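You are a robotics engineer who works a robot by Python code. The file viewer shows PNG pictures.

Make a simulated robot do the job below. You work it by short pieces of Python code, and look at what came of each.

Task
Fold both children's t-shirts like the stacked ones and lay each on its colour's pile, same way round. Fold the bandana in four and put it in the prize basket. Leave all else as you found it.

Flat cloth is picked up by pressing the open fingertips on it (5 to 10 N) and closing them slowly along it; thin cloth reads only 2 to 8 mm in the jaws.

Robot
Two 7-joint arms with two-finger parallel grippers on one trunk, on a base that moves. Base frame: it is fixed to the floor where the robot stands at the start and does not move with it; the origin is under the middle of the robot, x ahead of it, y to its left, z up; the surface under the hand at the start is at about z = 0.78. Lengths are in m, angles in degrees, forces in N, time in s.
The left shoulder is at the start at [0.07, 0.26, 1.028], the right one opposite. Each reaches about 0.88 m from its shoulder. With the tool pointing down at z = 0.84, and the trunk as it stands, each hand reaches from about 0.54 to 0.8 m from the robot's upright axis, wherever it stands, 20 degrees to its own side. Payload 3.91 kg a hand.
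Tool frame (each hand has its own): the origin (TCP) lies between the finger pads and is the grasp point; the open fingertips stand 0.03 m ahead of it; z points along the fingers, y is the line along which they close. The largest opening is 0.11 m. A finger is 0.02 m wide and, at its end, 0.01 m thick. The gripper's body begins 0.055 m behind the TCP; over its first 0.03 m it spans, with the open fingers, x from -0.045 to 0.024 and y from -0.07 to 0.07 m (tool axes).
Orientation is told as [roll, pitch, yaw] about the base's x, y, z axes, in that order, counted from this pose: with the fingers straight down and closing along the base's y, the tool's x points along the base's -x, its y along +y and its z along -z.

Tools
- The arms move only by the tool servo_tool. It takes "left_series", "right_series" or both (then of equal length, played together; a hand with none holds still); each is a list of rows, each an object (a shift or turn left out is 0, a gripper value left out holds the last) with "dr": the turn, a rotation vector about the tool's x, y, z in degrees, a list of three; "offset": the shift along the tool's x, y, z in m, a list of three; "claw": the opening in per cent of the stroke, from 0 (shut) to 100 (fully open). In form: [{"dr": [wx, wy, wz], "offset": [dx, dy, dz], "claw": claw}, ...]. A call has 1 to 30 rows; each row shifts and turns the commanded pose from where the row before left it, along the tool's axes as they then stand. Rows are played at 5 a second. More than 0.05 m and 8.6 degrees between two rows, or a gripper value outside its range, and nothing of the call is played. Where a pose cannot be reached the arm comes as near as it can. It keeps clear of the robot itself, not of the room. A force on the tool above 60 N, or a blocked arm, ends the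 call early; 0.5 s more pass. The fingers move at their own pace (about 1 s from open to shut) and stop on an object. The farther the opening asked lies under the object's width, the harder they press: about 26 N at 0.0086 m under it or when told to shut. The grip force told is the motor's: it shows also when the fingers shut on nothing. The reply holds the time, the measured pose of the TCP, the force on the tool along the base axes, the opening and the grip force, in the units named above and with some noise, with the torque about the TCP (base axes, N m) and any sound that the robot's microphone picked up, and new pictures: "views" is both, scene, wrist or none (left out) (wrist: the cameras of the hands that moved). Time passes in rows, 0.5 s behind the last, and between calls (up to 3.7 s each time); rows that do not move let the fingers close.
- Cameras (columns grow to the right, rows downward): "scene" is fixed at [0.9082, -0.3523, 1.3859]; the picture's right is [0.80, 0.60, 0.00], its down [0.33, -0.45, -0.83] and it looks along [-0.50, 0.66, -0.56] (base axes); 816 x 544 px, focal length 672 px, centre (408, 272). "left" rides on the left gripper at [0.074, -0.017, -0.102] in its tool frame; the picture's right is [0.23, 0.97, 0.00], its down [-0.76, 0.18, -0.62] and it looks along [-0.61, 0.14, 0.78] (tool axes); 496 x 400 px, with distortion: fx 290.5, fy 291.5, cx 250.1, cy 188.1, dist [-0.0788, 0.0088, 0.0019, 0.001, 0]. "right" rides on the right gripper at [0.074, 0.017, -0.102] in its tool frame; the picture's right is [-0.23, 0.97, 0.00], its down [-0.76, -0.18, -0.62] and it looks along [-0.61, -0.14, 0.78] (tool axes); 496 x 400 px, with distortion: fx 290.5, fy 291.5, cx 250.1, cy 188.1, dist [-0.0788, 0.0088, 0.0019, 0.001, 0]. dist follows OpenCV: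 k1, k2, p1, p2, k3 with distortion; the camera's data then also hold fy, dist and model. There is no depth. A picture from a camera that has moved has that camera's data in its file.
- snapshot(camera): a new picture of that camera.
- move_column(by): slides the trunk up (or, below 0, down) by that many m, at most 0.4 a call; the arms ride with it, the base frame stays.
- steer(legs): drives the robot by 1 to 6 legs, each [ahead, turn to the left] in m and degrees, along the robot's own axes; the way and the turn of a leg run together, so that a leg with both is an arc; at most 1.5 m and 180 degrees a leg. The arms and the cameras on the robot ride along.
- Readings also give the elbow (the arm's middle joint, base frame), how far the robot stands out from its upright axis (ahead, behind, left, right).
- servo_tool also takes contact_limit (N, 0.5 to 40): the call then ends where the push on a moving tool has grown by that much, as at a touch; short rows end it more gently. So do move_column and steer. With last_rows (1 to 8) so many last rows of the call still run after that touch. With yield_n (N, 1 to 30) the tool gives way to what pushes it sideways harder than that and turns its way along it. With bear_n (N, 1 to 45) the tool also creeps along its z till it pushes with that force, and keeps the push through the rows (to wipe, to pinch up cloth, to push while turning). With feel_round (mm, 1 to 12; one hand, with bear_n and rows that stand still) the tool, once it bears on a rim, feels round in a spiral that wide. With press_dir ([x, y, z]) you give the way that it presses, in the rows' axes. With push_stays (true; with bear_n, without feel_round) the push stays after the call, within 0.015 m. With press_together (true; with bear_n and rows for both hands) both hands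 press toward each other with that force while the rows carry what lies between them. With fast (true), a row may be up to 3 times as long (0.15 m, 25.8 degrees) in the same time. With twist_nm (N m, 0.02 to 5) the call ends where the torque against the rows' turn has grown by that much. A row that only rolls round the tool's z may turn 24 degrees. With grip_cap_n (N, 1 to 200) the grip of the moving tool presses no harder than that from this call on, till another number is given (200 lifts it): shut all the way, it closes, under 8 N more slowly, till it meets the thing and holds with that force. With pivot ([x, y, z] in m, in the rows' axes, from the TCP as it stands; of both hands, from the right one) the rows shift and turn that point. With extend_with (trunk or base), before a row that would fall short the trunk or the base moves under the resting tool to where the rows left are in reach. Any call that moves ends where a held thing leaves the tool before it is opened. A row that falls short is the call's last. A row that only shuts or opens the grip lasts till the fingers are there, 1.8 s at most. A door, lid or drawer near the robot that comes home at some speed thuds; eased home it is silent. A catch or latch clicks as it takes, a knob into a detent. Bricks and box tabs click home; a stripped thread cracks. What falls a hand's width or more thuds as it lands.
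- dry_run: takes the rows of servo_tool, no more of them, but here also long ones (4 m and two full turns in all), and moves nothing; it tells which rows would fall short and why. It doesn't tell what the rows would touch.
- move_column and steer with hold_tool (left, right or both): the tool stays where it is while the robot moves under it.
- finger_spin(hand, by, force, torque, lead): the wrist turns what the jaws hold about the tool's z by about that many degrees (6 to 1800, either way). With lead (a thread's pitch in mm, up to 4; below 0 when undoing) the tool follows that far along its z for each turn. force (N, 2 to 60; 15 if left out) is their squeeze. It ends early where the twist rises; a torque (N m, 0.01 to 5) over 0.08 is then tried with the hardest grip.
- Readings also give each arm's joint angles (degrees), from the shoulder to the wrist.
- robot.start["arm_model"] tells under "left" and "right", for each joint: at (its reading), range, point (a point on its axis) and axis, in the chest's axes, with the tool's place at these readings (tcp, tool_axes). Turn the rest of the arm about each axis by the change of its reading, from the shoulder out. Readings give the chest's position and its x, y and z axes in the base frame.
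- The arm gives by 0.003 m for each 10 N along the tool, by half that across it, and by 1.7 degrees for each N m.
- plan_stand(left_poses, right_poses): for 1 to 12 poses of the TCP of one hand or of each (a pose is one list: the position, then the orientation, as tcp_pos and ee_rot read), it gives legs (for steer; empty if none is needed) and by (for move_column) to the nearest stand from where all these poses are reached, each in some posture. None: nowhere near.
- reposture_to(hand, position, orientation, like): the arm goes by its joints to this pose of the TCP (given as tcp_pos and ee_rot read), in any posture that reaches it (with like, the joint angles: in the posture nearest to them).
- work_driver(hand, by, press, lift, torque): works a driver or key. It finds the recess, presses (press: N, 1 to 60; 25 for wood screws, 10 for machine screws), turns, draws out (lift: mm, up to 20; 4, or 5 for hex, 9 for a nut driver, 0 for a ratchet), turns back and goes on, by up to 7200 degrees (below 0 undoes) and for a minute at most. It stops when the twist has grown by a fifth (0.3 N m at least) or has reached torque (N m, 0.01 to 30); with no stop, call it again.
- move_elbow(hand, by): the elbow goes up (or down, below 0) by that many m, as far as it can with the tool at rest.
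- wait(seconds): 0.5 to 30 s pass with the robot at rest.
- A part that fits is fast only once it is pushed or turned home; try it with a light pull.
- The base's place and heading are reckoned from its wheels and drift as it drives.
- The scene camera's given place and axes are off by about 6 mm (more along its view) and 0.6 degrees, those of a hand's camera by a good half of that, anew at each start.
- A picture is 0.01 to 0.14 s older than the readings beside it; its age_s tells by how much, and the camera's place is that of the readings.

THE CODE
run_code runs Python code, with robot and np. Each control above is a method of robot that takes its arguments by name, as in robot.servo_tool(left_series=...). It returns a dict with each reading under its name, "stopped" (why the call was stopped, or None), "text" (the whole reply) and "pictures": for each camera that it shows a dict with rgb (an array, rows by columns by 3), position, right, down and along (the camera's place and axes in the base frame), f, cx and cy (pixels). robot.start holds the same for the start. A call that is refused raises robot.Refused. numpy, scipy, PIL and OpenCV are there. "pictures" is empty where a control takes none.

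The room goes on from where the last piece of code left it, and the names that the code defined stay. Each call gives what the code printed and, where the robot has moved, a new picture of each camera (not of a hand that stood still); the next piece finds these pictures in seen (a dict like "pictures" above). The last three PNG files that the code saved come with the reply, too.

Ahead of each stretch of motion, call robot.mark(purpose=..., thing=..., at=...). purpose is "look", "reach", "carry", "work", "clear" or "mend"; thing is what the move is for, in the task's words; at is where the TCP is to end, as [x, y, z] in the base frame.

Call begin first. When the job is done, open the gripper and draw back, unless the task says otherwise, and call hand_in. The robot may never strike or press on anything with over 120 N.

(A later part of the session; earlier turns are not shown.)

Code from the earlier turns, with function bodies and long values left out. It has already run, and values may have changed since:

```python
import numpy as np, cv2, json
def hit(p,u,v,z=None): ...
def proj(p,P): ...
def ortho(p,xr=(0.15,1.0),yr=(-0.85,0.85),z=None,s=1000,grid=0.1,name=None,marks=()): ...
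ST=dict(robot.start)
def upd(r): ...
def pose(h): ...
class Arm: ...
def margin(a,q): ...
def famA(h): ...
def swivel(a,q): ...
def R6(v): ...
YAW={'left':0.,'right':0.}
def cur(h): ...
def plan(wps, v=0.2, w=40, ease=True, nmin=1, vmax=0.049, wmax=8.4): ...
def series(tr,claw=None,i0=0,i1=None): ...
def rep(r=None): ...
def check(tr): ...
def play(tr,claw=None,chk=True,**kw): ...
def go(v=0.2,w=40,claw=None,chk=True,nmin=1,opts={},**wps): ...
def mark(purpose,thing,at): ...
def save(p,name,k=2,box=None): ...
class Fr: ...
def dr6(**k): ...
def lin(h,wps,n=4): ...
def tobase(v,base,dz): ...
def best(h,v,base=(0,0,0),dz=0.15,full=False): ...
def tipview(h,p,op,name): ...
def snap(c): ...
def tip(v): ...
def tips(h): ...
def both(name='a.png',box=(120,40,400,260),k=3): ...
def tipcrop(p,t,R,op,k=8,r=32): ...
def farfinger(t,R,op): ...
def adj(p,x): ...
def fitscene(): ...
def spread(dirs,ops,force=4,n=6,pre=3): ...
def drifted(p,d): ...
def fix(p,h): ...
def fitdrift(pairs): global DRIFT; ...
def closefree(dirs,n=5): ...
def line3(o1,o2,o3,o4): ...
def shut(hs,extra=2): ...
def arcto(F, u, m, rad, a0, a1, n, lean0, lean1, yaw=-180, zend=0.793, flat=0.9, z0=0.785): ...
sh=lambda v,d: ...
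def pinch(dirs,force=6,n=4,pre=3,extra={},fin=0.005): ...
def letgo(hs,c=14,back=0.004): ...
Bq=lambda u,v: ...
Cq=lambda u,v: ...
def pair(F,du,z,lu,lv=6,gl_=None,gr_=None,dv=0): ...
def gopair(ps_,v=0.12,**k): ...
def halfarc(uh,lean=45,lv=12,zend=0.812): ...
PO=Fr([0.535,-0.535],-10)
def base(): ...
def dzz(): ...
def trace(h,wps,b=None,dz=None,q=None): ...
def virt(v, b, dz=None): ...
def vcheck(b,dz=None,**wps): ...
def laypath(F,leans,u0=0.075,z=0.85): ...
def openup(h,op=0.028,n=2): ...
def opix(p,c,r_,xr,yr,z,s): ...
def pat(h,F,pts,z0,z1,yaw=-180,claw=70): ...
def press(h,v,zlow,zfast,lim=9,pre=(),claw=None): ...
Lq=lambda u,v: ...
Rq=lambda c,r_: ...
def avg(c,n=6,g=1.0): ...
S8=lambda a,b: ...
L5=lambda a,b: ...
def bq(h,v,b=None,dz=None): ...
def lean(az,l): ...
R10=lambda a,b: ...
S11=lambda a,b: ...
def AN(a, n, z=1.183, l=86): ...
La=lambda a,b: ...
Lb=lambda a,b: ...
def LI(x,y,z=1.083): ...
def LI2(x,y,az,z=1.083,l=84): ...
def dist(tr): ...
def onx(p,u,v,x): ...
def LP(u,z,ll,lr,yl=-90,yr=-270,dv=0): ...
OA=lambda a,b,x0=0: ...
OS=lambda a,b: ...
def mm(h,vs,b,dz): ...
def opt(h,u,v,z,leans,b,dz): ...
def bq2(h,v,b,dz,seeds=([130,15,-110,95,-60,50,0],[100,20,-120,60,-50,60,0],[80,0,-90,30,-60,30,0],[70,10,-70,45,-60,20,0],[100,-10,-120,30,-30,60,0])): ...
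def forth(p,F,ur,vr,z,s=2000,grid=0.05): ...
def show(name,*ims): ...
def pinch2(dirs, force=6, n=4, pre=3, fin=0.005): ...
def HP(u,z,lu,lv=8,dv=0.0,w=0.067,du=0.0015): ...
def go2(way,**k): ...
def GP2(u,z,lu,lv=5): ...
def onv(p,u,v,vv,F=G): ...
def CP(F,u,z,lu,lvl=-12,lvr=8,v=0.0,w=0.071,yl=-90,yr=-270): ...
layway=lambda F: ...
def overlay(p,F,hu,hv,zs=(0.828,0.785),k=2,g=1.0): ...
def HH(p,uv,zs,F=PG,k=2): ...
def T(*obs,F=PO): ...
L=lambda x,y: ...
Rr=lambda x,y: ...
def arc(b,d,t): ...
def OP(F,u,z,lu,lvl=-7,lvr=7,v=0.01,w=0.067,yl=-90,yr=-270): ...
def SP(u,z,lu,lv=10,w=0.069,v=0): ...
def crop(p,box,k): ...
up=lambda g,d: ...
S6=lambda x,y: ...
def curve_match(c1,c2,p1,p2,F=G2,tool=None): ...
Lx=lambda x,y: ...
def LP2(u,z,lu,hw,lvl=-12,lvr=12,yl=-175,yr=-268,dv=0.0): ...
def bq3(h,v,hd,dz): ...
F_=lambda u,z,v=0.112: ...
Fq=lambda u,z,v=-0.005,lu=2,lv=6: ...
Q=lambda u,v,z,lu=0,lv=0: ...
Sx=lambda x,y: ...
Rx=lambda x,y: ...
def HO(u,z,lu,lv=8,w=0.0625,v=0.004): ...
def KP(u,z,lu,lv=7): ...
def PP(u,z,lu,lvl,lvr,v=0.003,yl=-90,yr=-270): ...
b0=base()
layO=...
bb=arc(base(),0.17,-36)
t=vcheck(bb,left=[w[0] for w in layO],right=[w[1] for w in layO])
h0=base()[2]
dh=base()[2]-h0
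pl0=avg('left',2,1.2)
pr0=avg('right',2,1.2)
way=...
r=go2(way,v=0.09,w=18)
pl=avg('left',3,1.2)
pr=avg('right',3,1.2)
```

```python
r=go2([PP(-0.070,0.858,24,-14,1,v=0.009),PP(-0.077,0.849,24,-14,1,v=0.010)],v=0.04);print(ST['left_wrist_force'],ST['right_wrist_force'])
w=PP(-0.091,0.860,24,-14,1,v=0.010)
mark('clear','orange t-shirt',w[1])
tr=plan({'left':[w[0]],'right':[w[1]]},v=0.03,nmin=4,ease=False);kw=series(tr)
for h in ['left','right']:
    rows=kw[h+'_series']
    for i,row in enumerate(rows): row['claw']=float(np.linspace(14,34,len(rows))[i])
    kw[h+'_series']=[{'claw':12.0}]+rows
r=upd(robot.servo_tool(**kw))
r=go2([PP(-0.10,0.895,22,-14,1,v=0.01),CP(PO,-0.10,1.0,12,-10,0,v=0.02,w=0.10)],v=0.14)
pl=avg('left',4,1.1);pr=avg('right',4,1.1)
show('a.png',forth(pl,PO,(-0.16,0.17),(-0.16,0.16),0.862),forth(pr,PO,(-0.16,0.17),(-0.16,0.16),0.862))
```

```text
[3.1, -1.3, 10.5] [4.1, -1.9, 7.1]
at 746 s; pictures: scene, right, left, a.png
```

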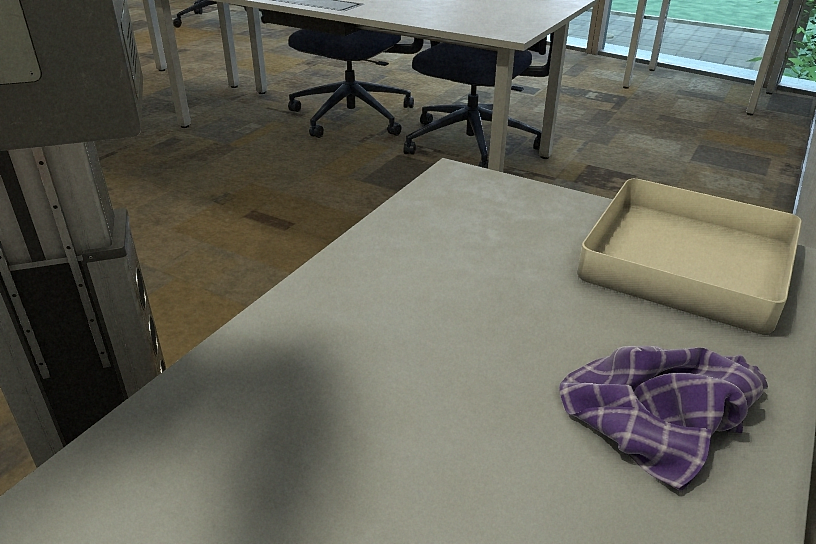

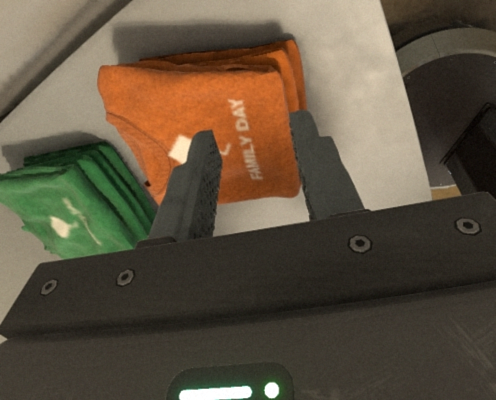

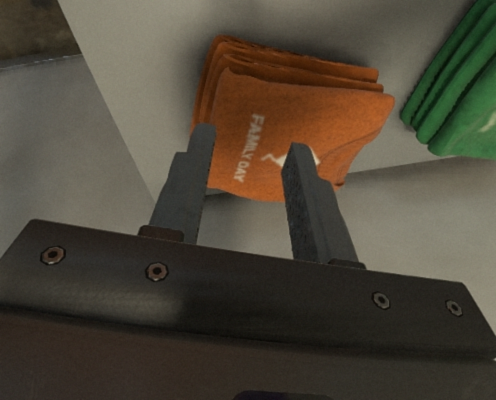

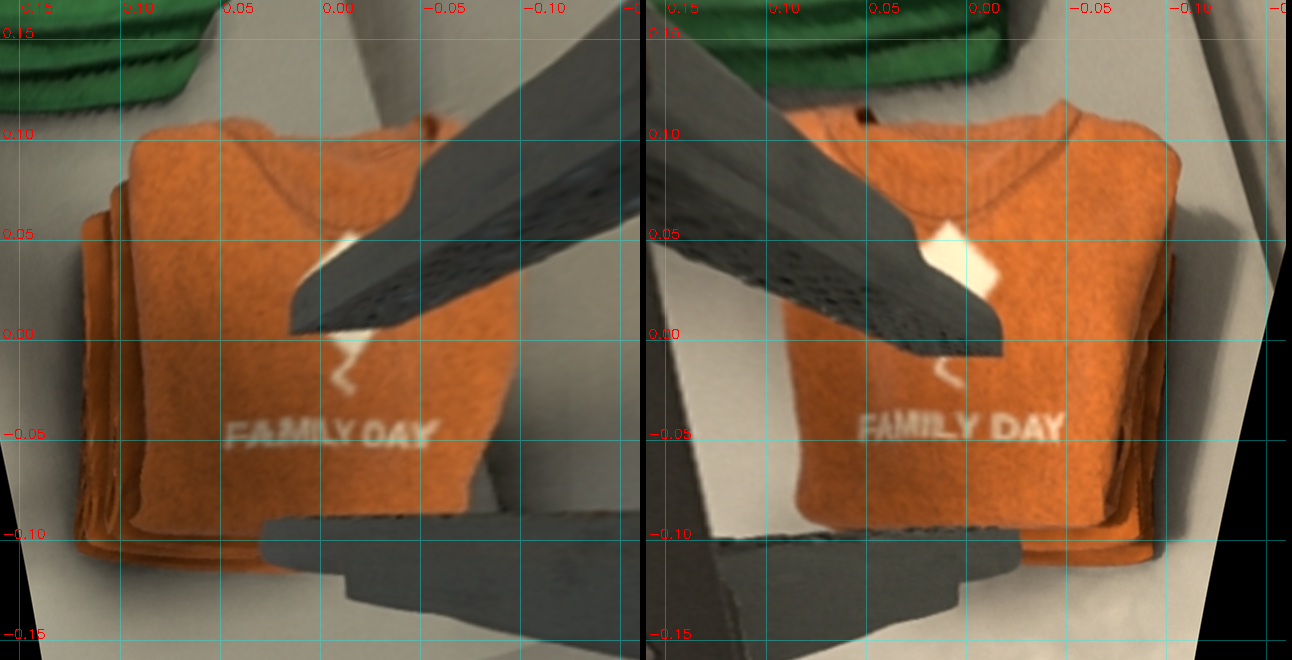

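```python
pl=avg('left',8,1.2);pr=avg('right',8,1.1)
show('a.png',crop(pr,(80,10,330,220),5))
show('b.png',crop(pl,(170,20,420,220),5))
```

```text
at 746 s; pictures: a.png, b.png
```

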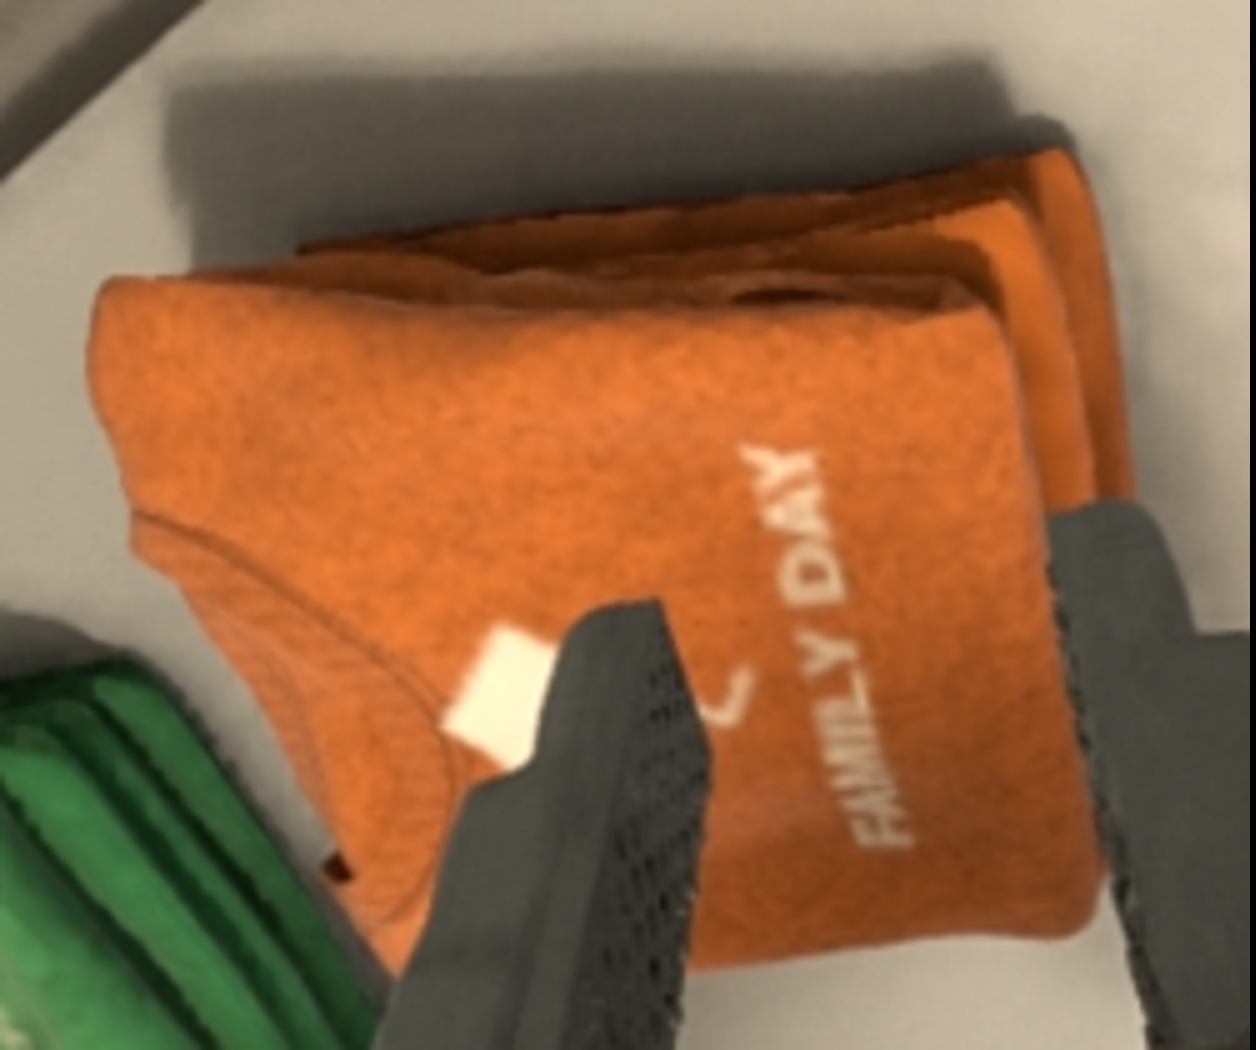

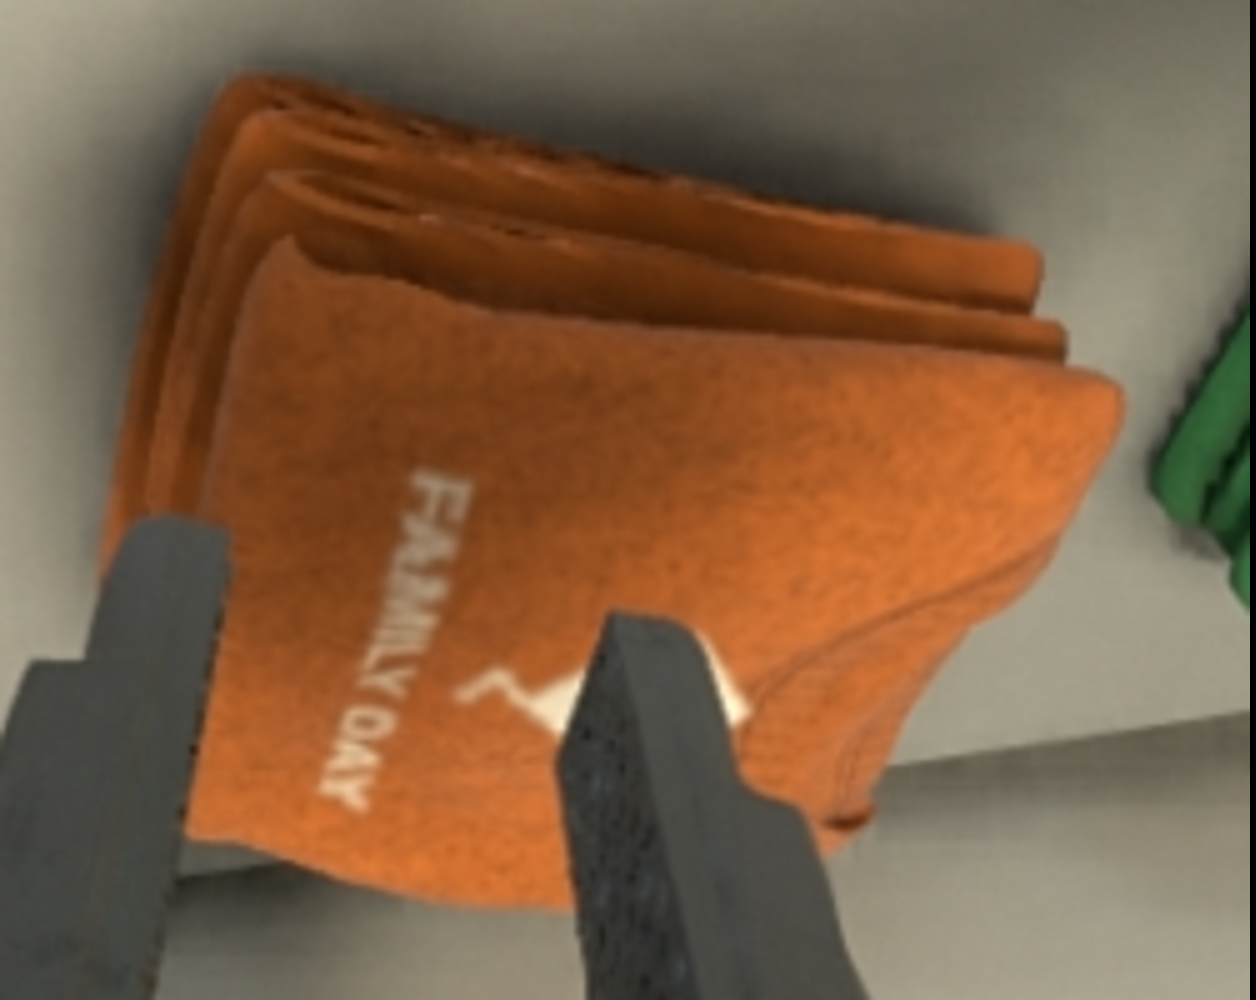

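```python
rep()
b0=base()
for legs in ([[-0.27,8],[0.10,42],[0.17,-5]],[[-0.30,5],[0.13,48],[0.16,-8]],[[-0.28,0],[0.08,52],[0.19,-8]]):
    bb=b0
    for d,t in legs: bb=arc(bb,d,t);print(np.round(bb,3),end=' ')
    print()
ps=avg('scene',8)
show('a.png',ortho(ps,(0.6,1.0),(0.1,0.55),z=0.795,s=2200,grid=0.05))
```

```text
left [  0.453  -0.392   1.029 -99.746  10.001 -11.938] F [0.2, 0.0, 0.6] op 0.0369 g 0.0 q [101.2, -10.2, -107.8, 105.9, -71.0, -10.1, 141.3]
right [   0.417   -0.595    1.029 -280.09    11.6     -2.166] F [1.1, -0.1, -1.2] op 0.0371 g 0.1 q [105.7, 36.6, -120.0, 112.7, -58.7, -5.0, 48.1]
t 746.3 base [0.1365, -0.0914, -35.4] chest [0.1357, -0.0926, 1.3102] stopped None
[ -0.094   0.049 -27.4  ] [ 0.003  0.038 14.6  ] [0.17  0.074 9.6  ] 
[ -0.115   0.072 -30.4  ] [ 0.01   0.057 17.6  ] [0.166 0.095 9.6  ] 
[ -0.092   0.071 -35.4  ] [-0.015  0.058 16.6  ] [0.17 0.1  8.6 ]
at 746 s; pictures: a.png
```

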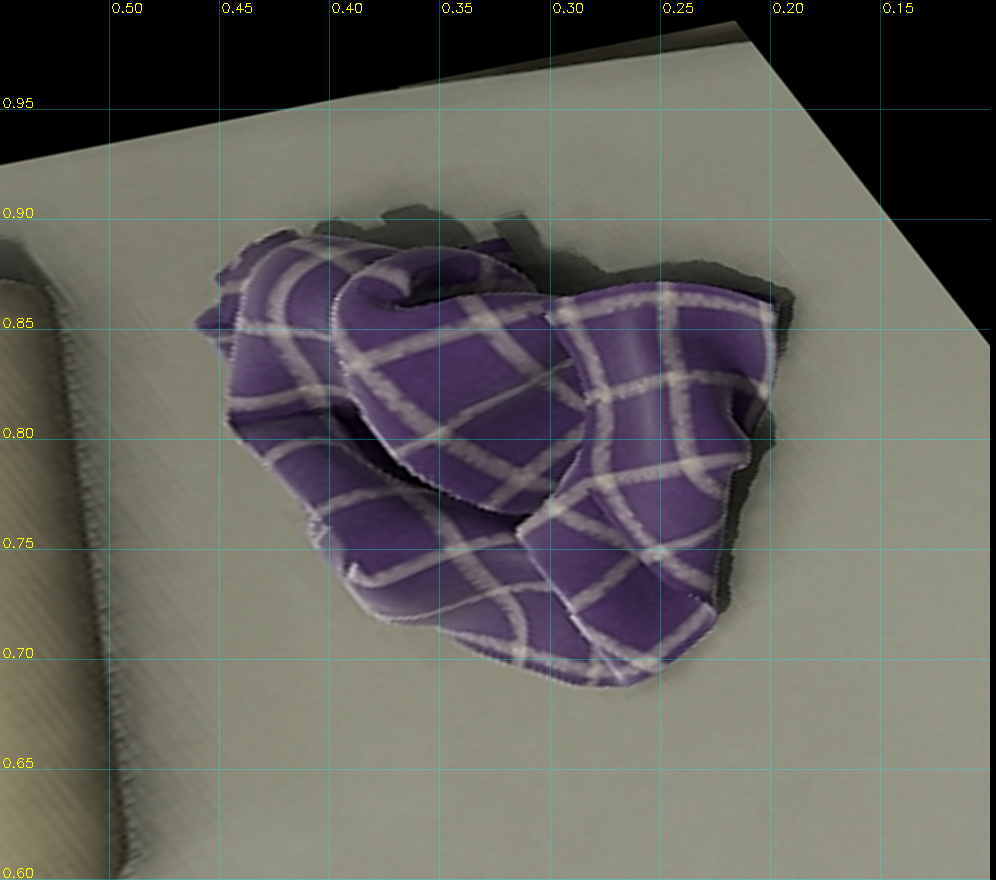

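```python
mark('reach','bandana',[0.72,-0.07,1.03])
h0=base()[2];r=upd(robot.steer(legs=[[-0.28,0],[0.08,52],[0.19,-8]]));dh=base()[2]-h0;YAW['left']+=dh;YAW['right']+=dh;rep(r)
pr=avg('right',6,1.1);ps=avg('scene',4)
show('a.png',crop(pr,(0,0,496,260),3))
```

```text
left [  0.598   0.12    1.029 -54.655  15.434  -1.402] F [0.4, -0.2, 0.9] op 0.0369 g 0.0 q [101.1, -10.2, -107.7, 105.6, -71.0, -9.9, 141.0]
right [   0.716   -0.047    1.03  -234.979    9.861    6.664] F [0.5, -0.1, -0.7] op 0.0371 g 0.1 q [105.7, 36.5, -119.9, 112.7, -58.7, -5.0, 48.1]
t 752.5 base [0.1562, 0.1085, 9.4] chest [0.1603, 0.1078, 1.3102] stopped None
at 753 s; pictures: scene, right, left, a.png
```

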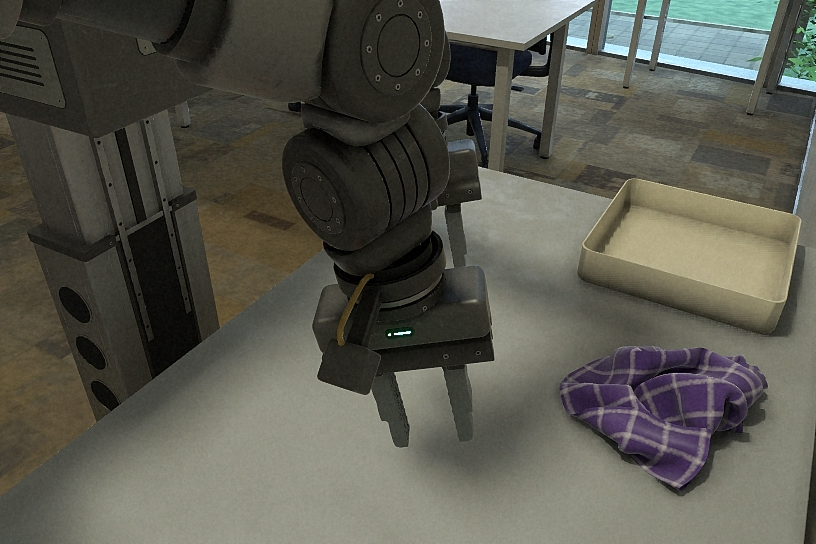

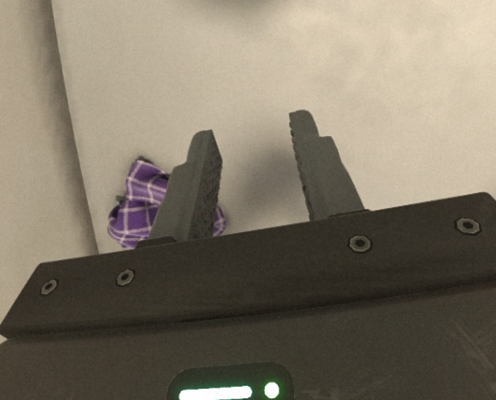

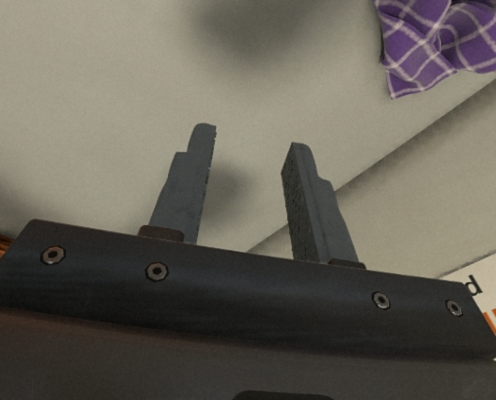

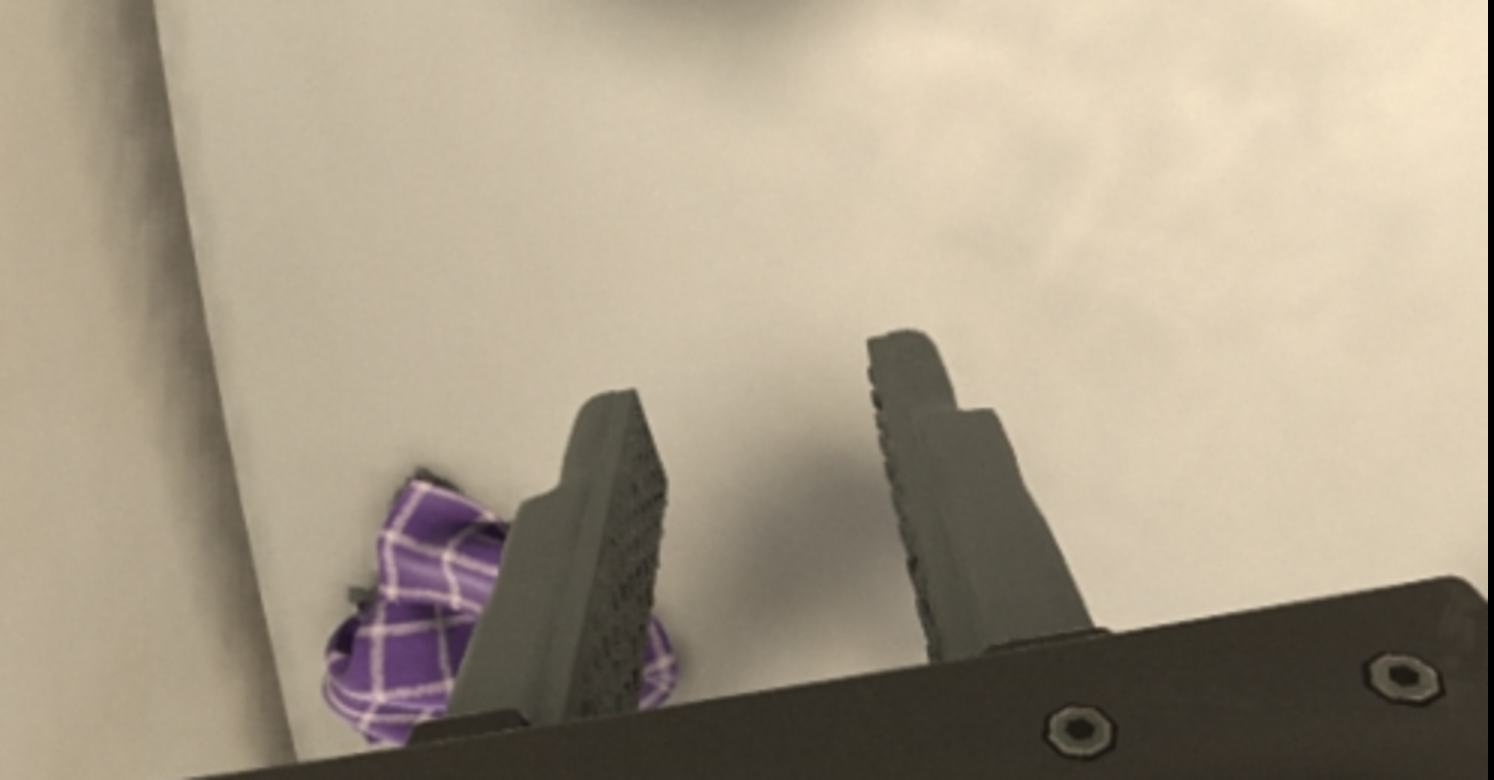

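```python
t,R=pose('right');tp=tips('right');op=ST['right_opening']
Pa=tp+R[:,1]*(op/2+0.005);Pb=tp-R[:,1]*(op/2+0.005);print(proj(ps,Pa),proj(ps,Pb))
show('b.png',crop(ps,(370,400,500,460),8))
v=np.r_[0.775,0.35,0.975,-85,16,-4]
mark('reach','bandana',v)
r=go(v=0.17,w=35,claw={'left':75},left=[v]);rep(r)
pl=avg('left',8,1.4)
show('a.png',crop(pl,(60,0,496,260),3))
```

```text
[415.50803716 428.28640529] [476.71977974 421.82990547]
left [  0.776   0.351   0.974 -85.078  15.859  -4.019] F [-0.1, -0.1, 0.9] op 0.0819 g 0.1 q [96.5, 14.2, -123.1, 78.4, -48.1, 1.1, 62.4]
right [   0.717   -0.047    1.029 -234.979    9.861    6.664] F [0.3, 1.0, -1.0] op 0.0371 g 0.1 q [105.6, 36.5, -119.9, 112.7, -58.7, -5.1, 48.1]
t 755.0 base [0.1562, 0.1085, 9.4] chest [0.1618, 0.108, 1.3108] stopped None
  > left joints allow a turn about the tool's z of: [240.0, -130.0]
at 755 s; pictures: scene, left, b.png, a.png
```

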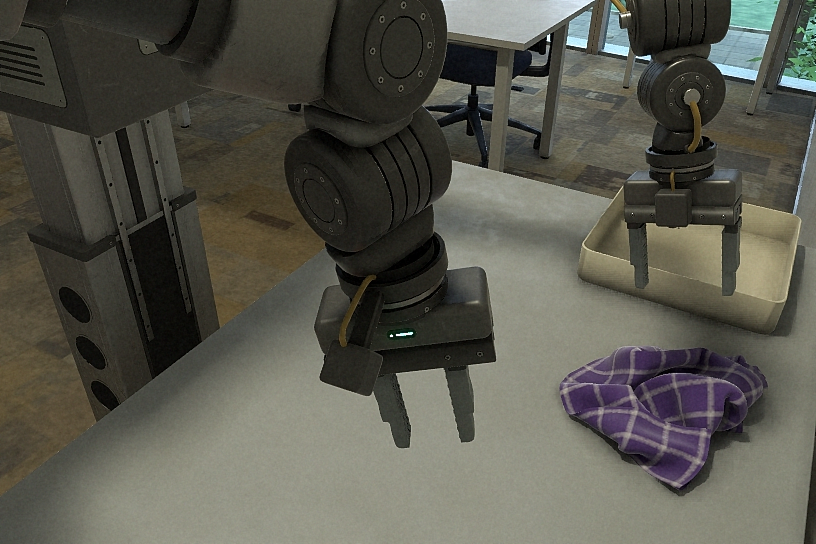

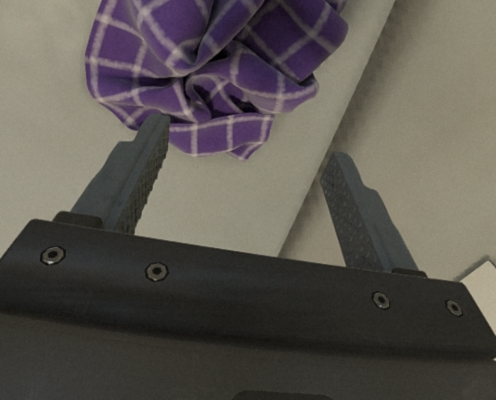

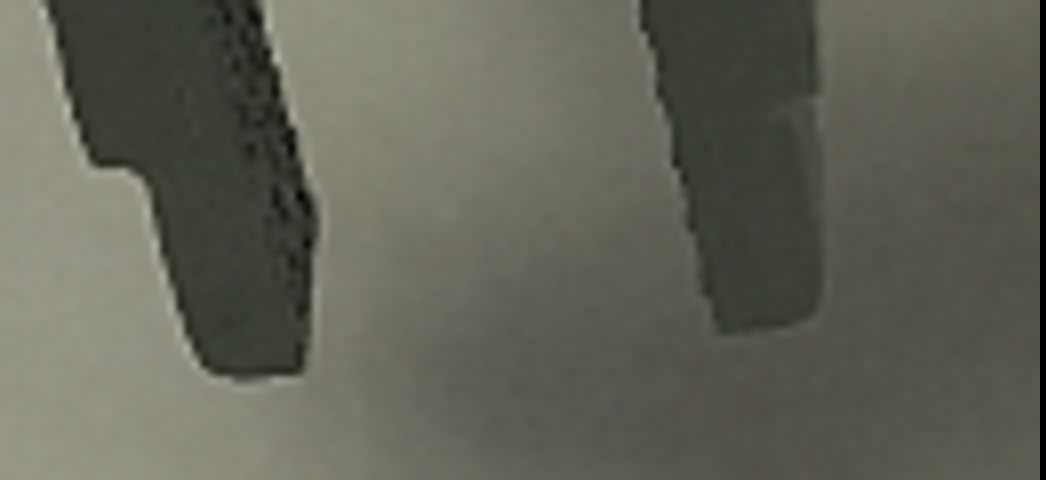

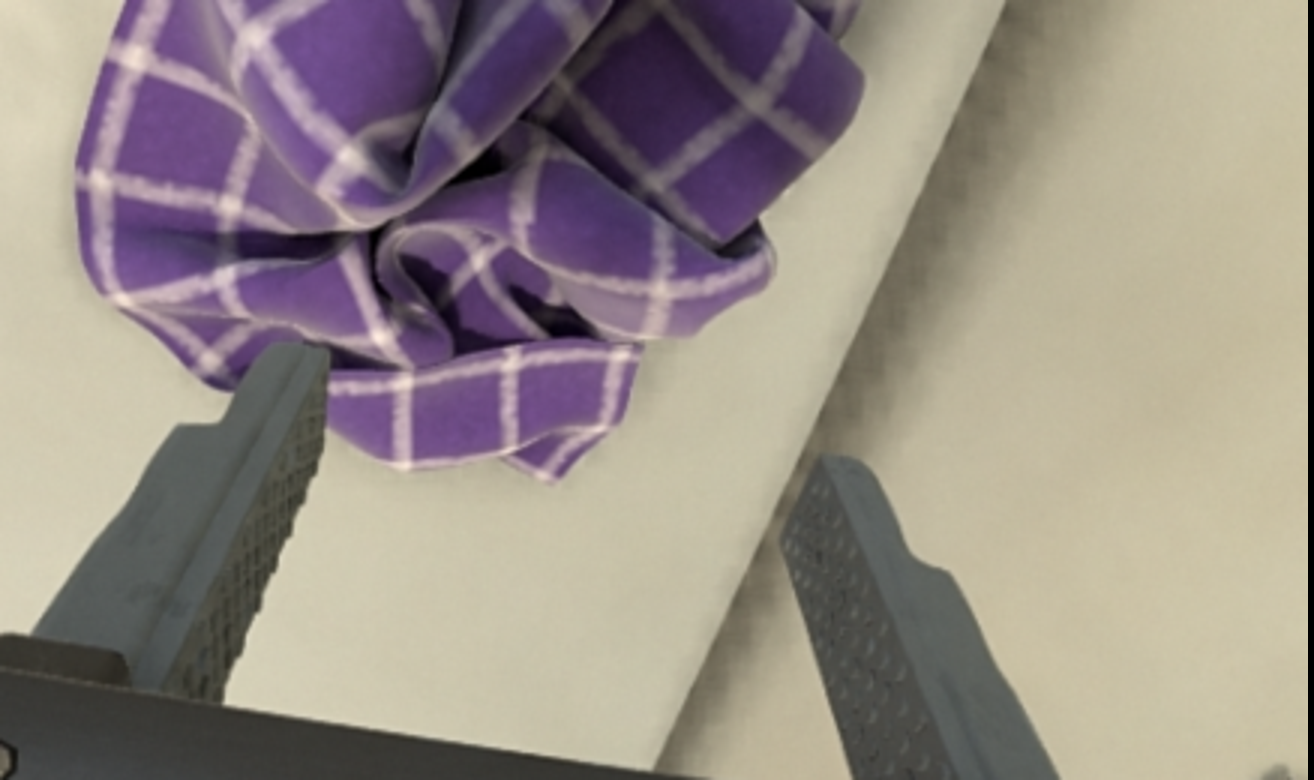

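```python
plA=pl
fitdrift([(Pa,(403,436)),(Pb,(464,430))])
v=np.r_[0.765,0.47,0.99,-85,10,-4]
mark('reach','bandana corner',v)
r=go(v=0.15,w=35,left=[v])
pl=avg('left',8,1.4);plB=pl;ps=avg('scene',8)
show('a.png',crop(pl,(100,0,420,240),4))
show('b.png',ortho(plA,(0.65,0.95),(0.17,0.52),z=0.80,s=2200,grid=0.05),ortho(plB,(0.65,0.95),(0.17,0.52),z=0.80,s=2200,grid=0.05))
```

```text
drift [0.004  0.0004 1.3786] res px [-0.3 -0.1  0.5  0.1]
at 757 s; pictures: scene, left, a.png, b.png
```

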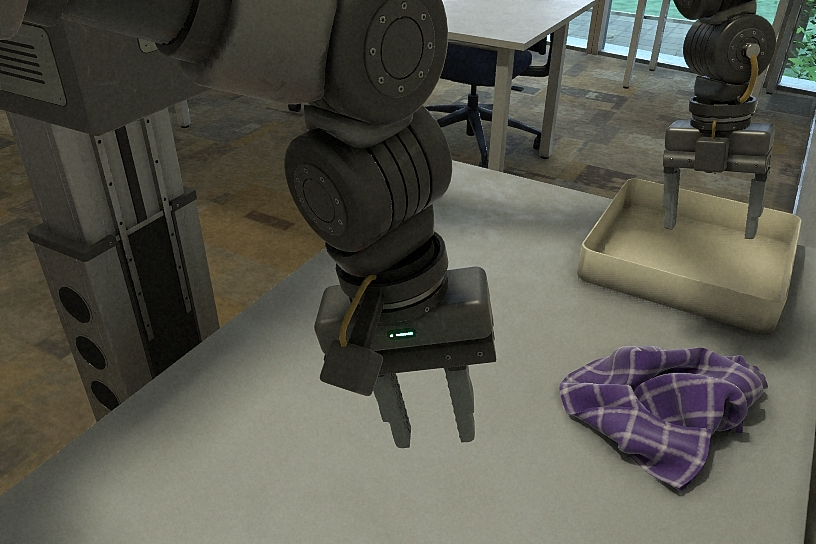

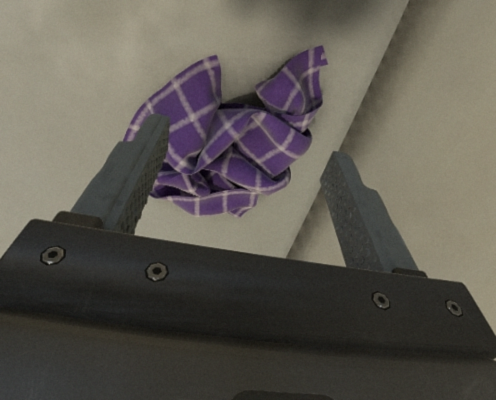

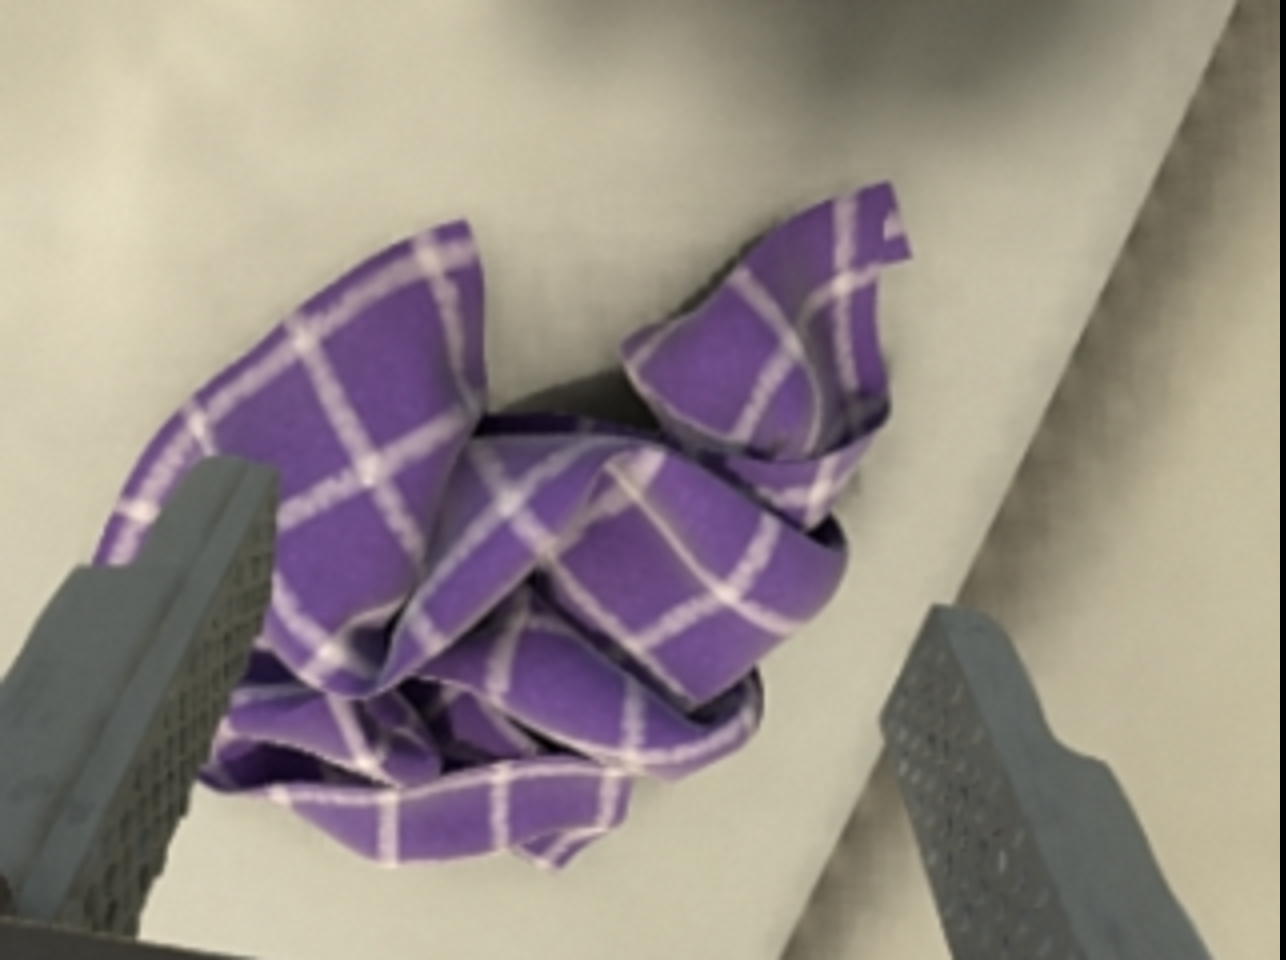

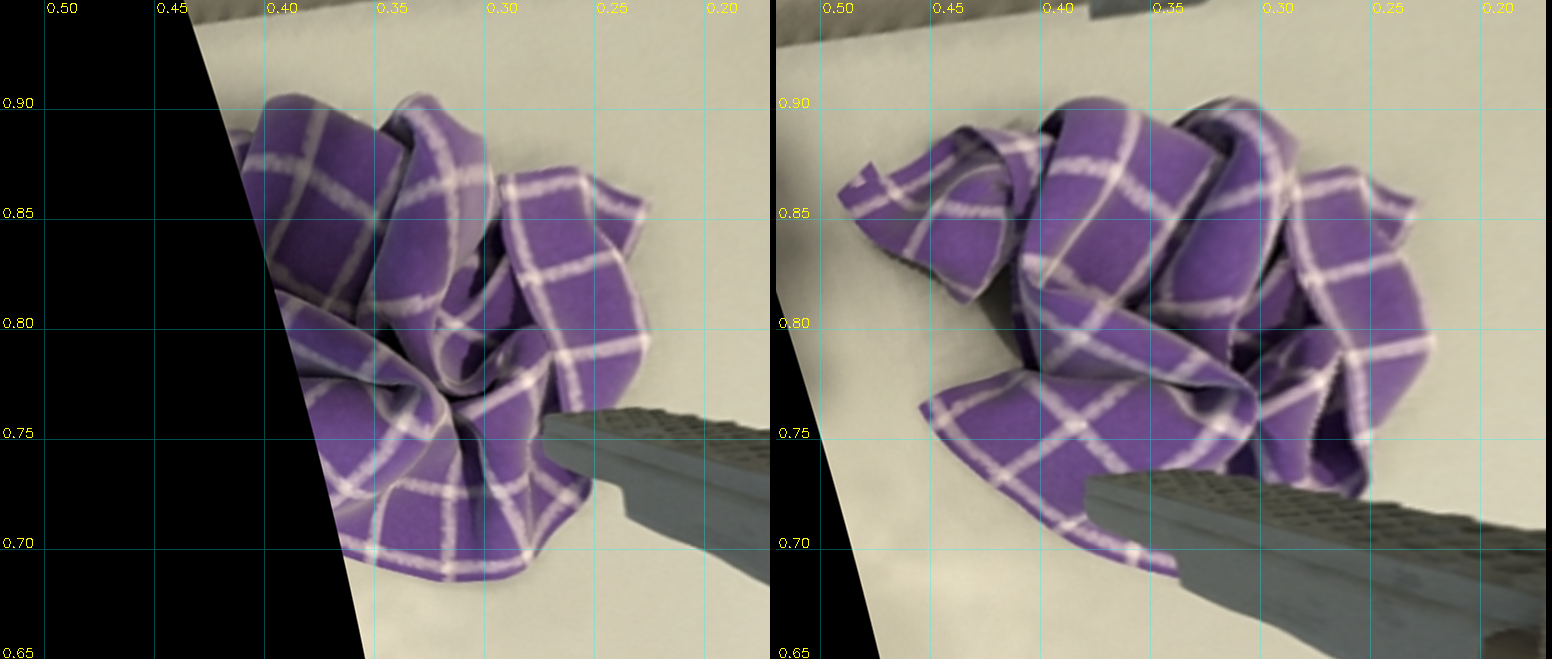

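```python
W0=Fr([0,0],0)
A_=lambda x,y:(plA,60+x/3-.5,y/3-.5);B_=lambda x,y:(plB,100+x/4-.5,y/4-.5)
ps=avg('scene',8);S_=lambda x,y:(ps,540+x/5-.5,320+y/5-.5)
for nm,o in [('C1 cross',(A_(618,357),B_(612,775),S_(818,568))),('C1 tip',(A_(642,346),B_(633,768),S_(853,548))),('line10',(A_(512,355),B_(501,772),S_(637,535))),('line9',(A_(403,379),B_(389,797),S_(480,457))),('E14 line2',(A_(607,427),B_(608,820),S_(795,712))),('fold tip',(A_(552,483),B_(555,870),S_(705,845))),('pleat cross',(A_(660,290),B_(633,757),S_(852,303))),('pleat cross2',(A_(657,333),B_(633,775),S_(852,470)))]:
    print(nm,end=' ');T(*o,F=W0);print('   wrist only',end=' ');T(*o[:2],F=W0)
for z in (0.783,0.79,0.8): print('C2',z,hit(*B_(467,220),z).round(3),hit(*B_(297,318),z).round(3),hit(*B_(487,400),z).round(3))
show('a.png',crop(ps,(620,360,780,500),6),crop(plA,(170,50,330,190),6))
```

```text
C1 cross [0.857 0.292] z 0.809 [0.0005 0.0004 0.0005]
   wrist only [0.856 0.293] z 0.812 [0.0001 0.0001]
C1 tip [0.862 0.299] z 0.813 [0.0009 0.0004 0.0007]
   wrist only [0.861 0.301] z 0.816 [0.0003 0.0003]
line10 [0.821 0.282] z 0.804 [0.0013 0.001  0.001 ]
   wrist only [0.819 0.287] z 0.81 [0. 0.]
line9 [0.784 0.272] z 0.813 [0.0007 0.0007 0.0002]
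   wrist only [0.783 0.276] z 0.817 [0.0001 0.0001]
E14 line2 [0.868 0.257] z 0.8 [0.0016 0.0016 0.0021]
   wrist only [0.873 0.251] z 0.793 [0.0006 0.0006]
fold tip [0.862 0.217] z 0.79 [0.0006 0.0002 0.0005]
   wrist only [0.861 0.218] z 0.791 [0.0003 0.0003]
pleat cross [0.841 0.337] z 0.848 [0.0005 0.0009 0.0012]
   wrist only [0.841 0.337] z 0.848 [0.0003 0.0003]
pleat cross2 [0.856 0.31 ] z 0.826 [0.0032 0.0016 0.0022]
   wrist only [0.851 0.319] z 0.837 [0.0008 0.0008]
C2 0.783 [0.768 0.45  0.783] [0.732 0.414 0.783] [0.786 0.403 0.783]
C2 0.79 [0.767 0.452 0.79 ] [0.732 0.417 0.79 ] [0.784 0.406 0.79 ]
C2 0.8 [0.765 0.455 0.8  ] [0.731 0.422 0.8  ] [0.782 0.411 0.8  ]
at 757 s; pictures: a.png
```

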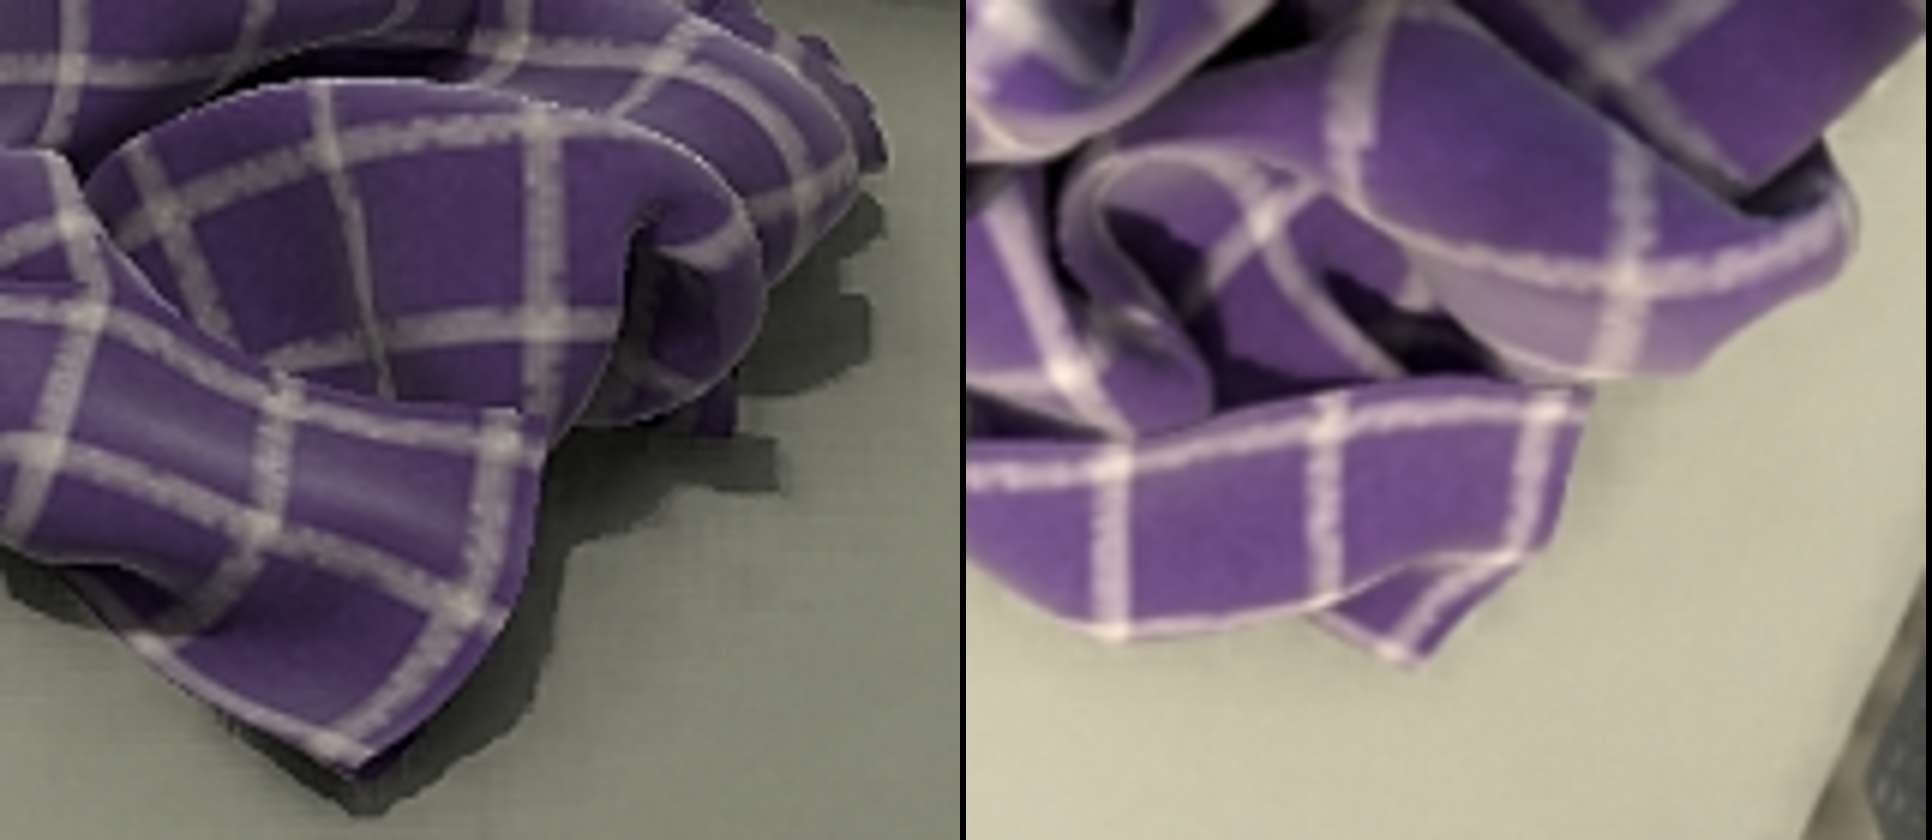

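```python
g=np.r_[0.7685,0.4315,0.787,-135,lean(45,6)]
print(bq2('left',tip(g),base(),dzz()))
mark('reach','bandana corner',tip(g))
r=go(v=0.13,w=40,claw={'left':26},left=[tip(sh(g,[0,0,0.05]))]);rep(r)
pl=avg('left',5,1.4);plC=pl
show('a.png',crop(pl,(100,0,400,240),3),ortho(pl,(0.70,0.84),(0.36,0.50),z=0.785,s=5000,grid=0.02))
```

```text
(26, [74, 4, -121, 34, -56, 10, -16])
left [   0.767    0.43     0.867 -134.895    4.023    4.179] F [0.0, 0.0, 0.1] op 0.0282 g 0.1 q [83.6, 8.9, -127.2, 51.9, -54.5, 11.2, -3.8]
right [   0.717   -0.047    1.029 -234.979    9.861    6.664] F [0.8, 0.5, -1.1] op 0.0371 g 0.1 q [105.7, 36.5, -119.9, 112.7, -58.7, -5.0, 48.1]
t 758.7 base [0.1562, 0.1085, 9.4] chest [0.1619, 0.108, 1.3104] stopped None
  > left joints allow a turn about the tool's z of: [180.0, -360.0]
at 759 s; pictures: scene, left, a.png
```

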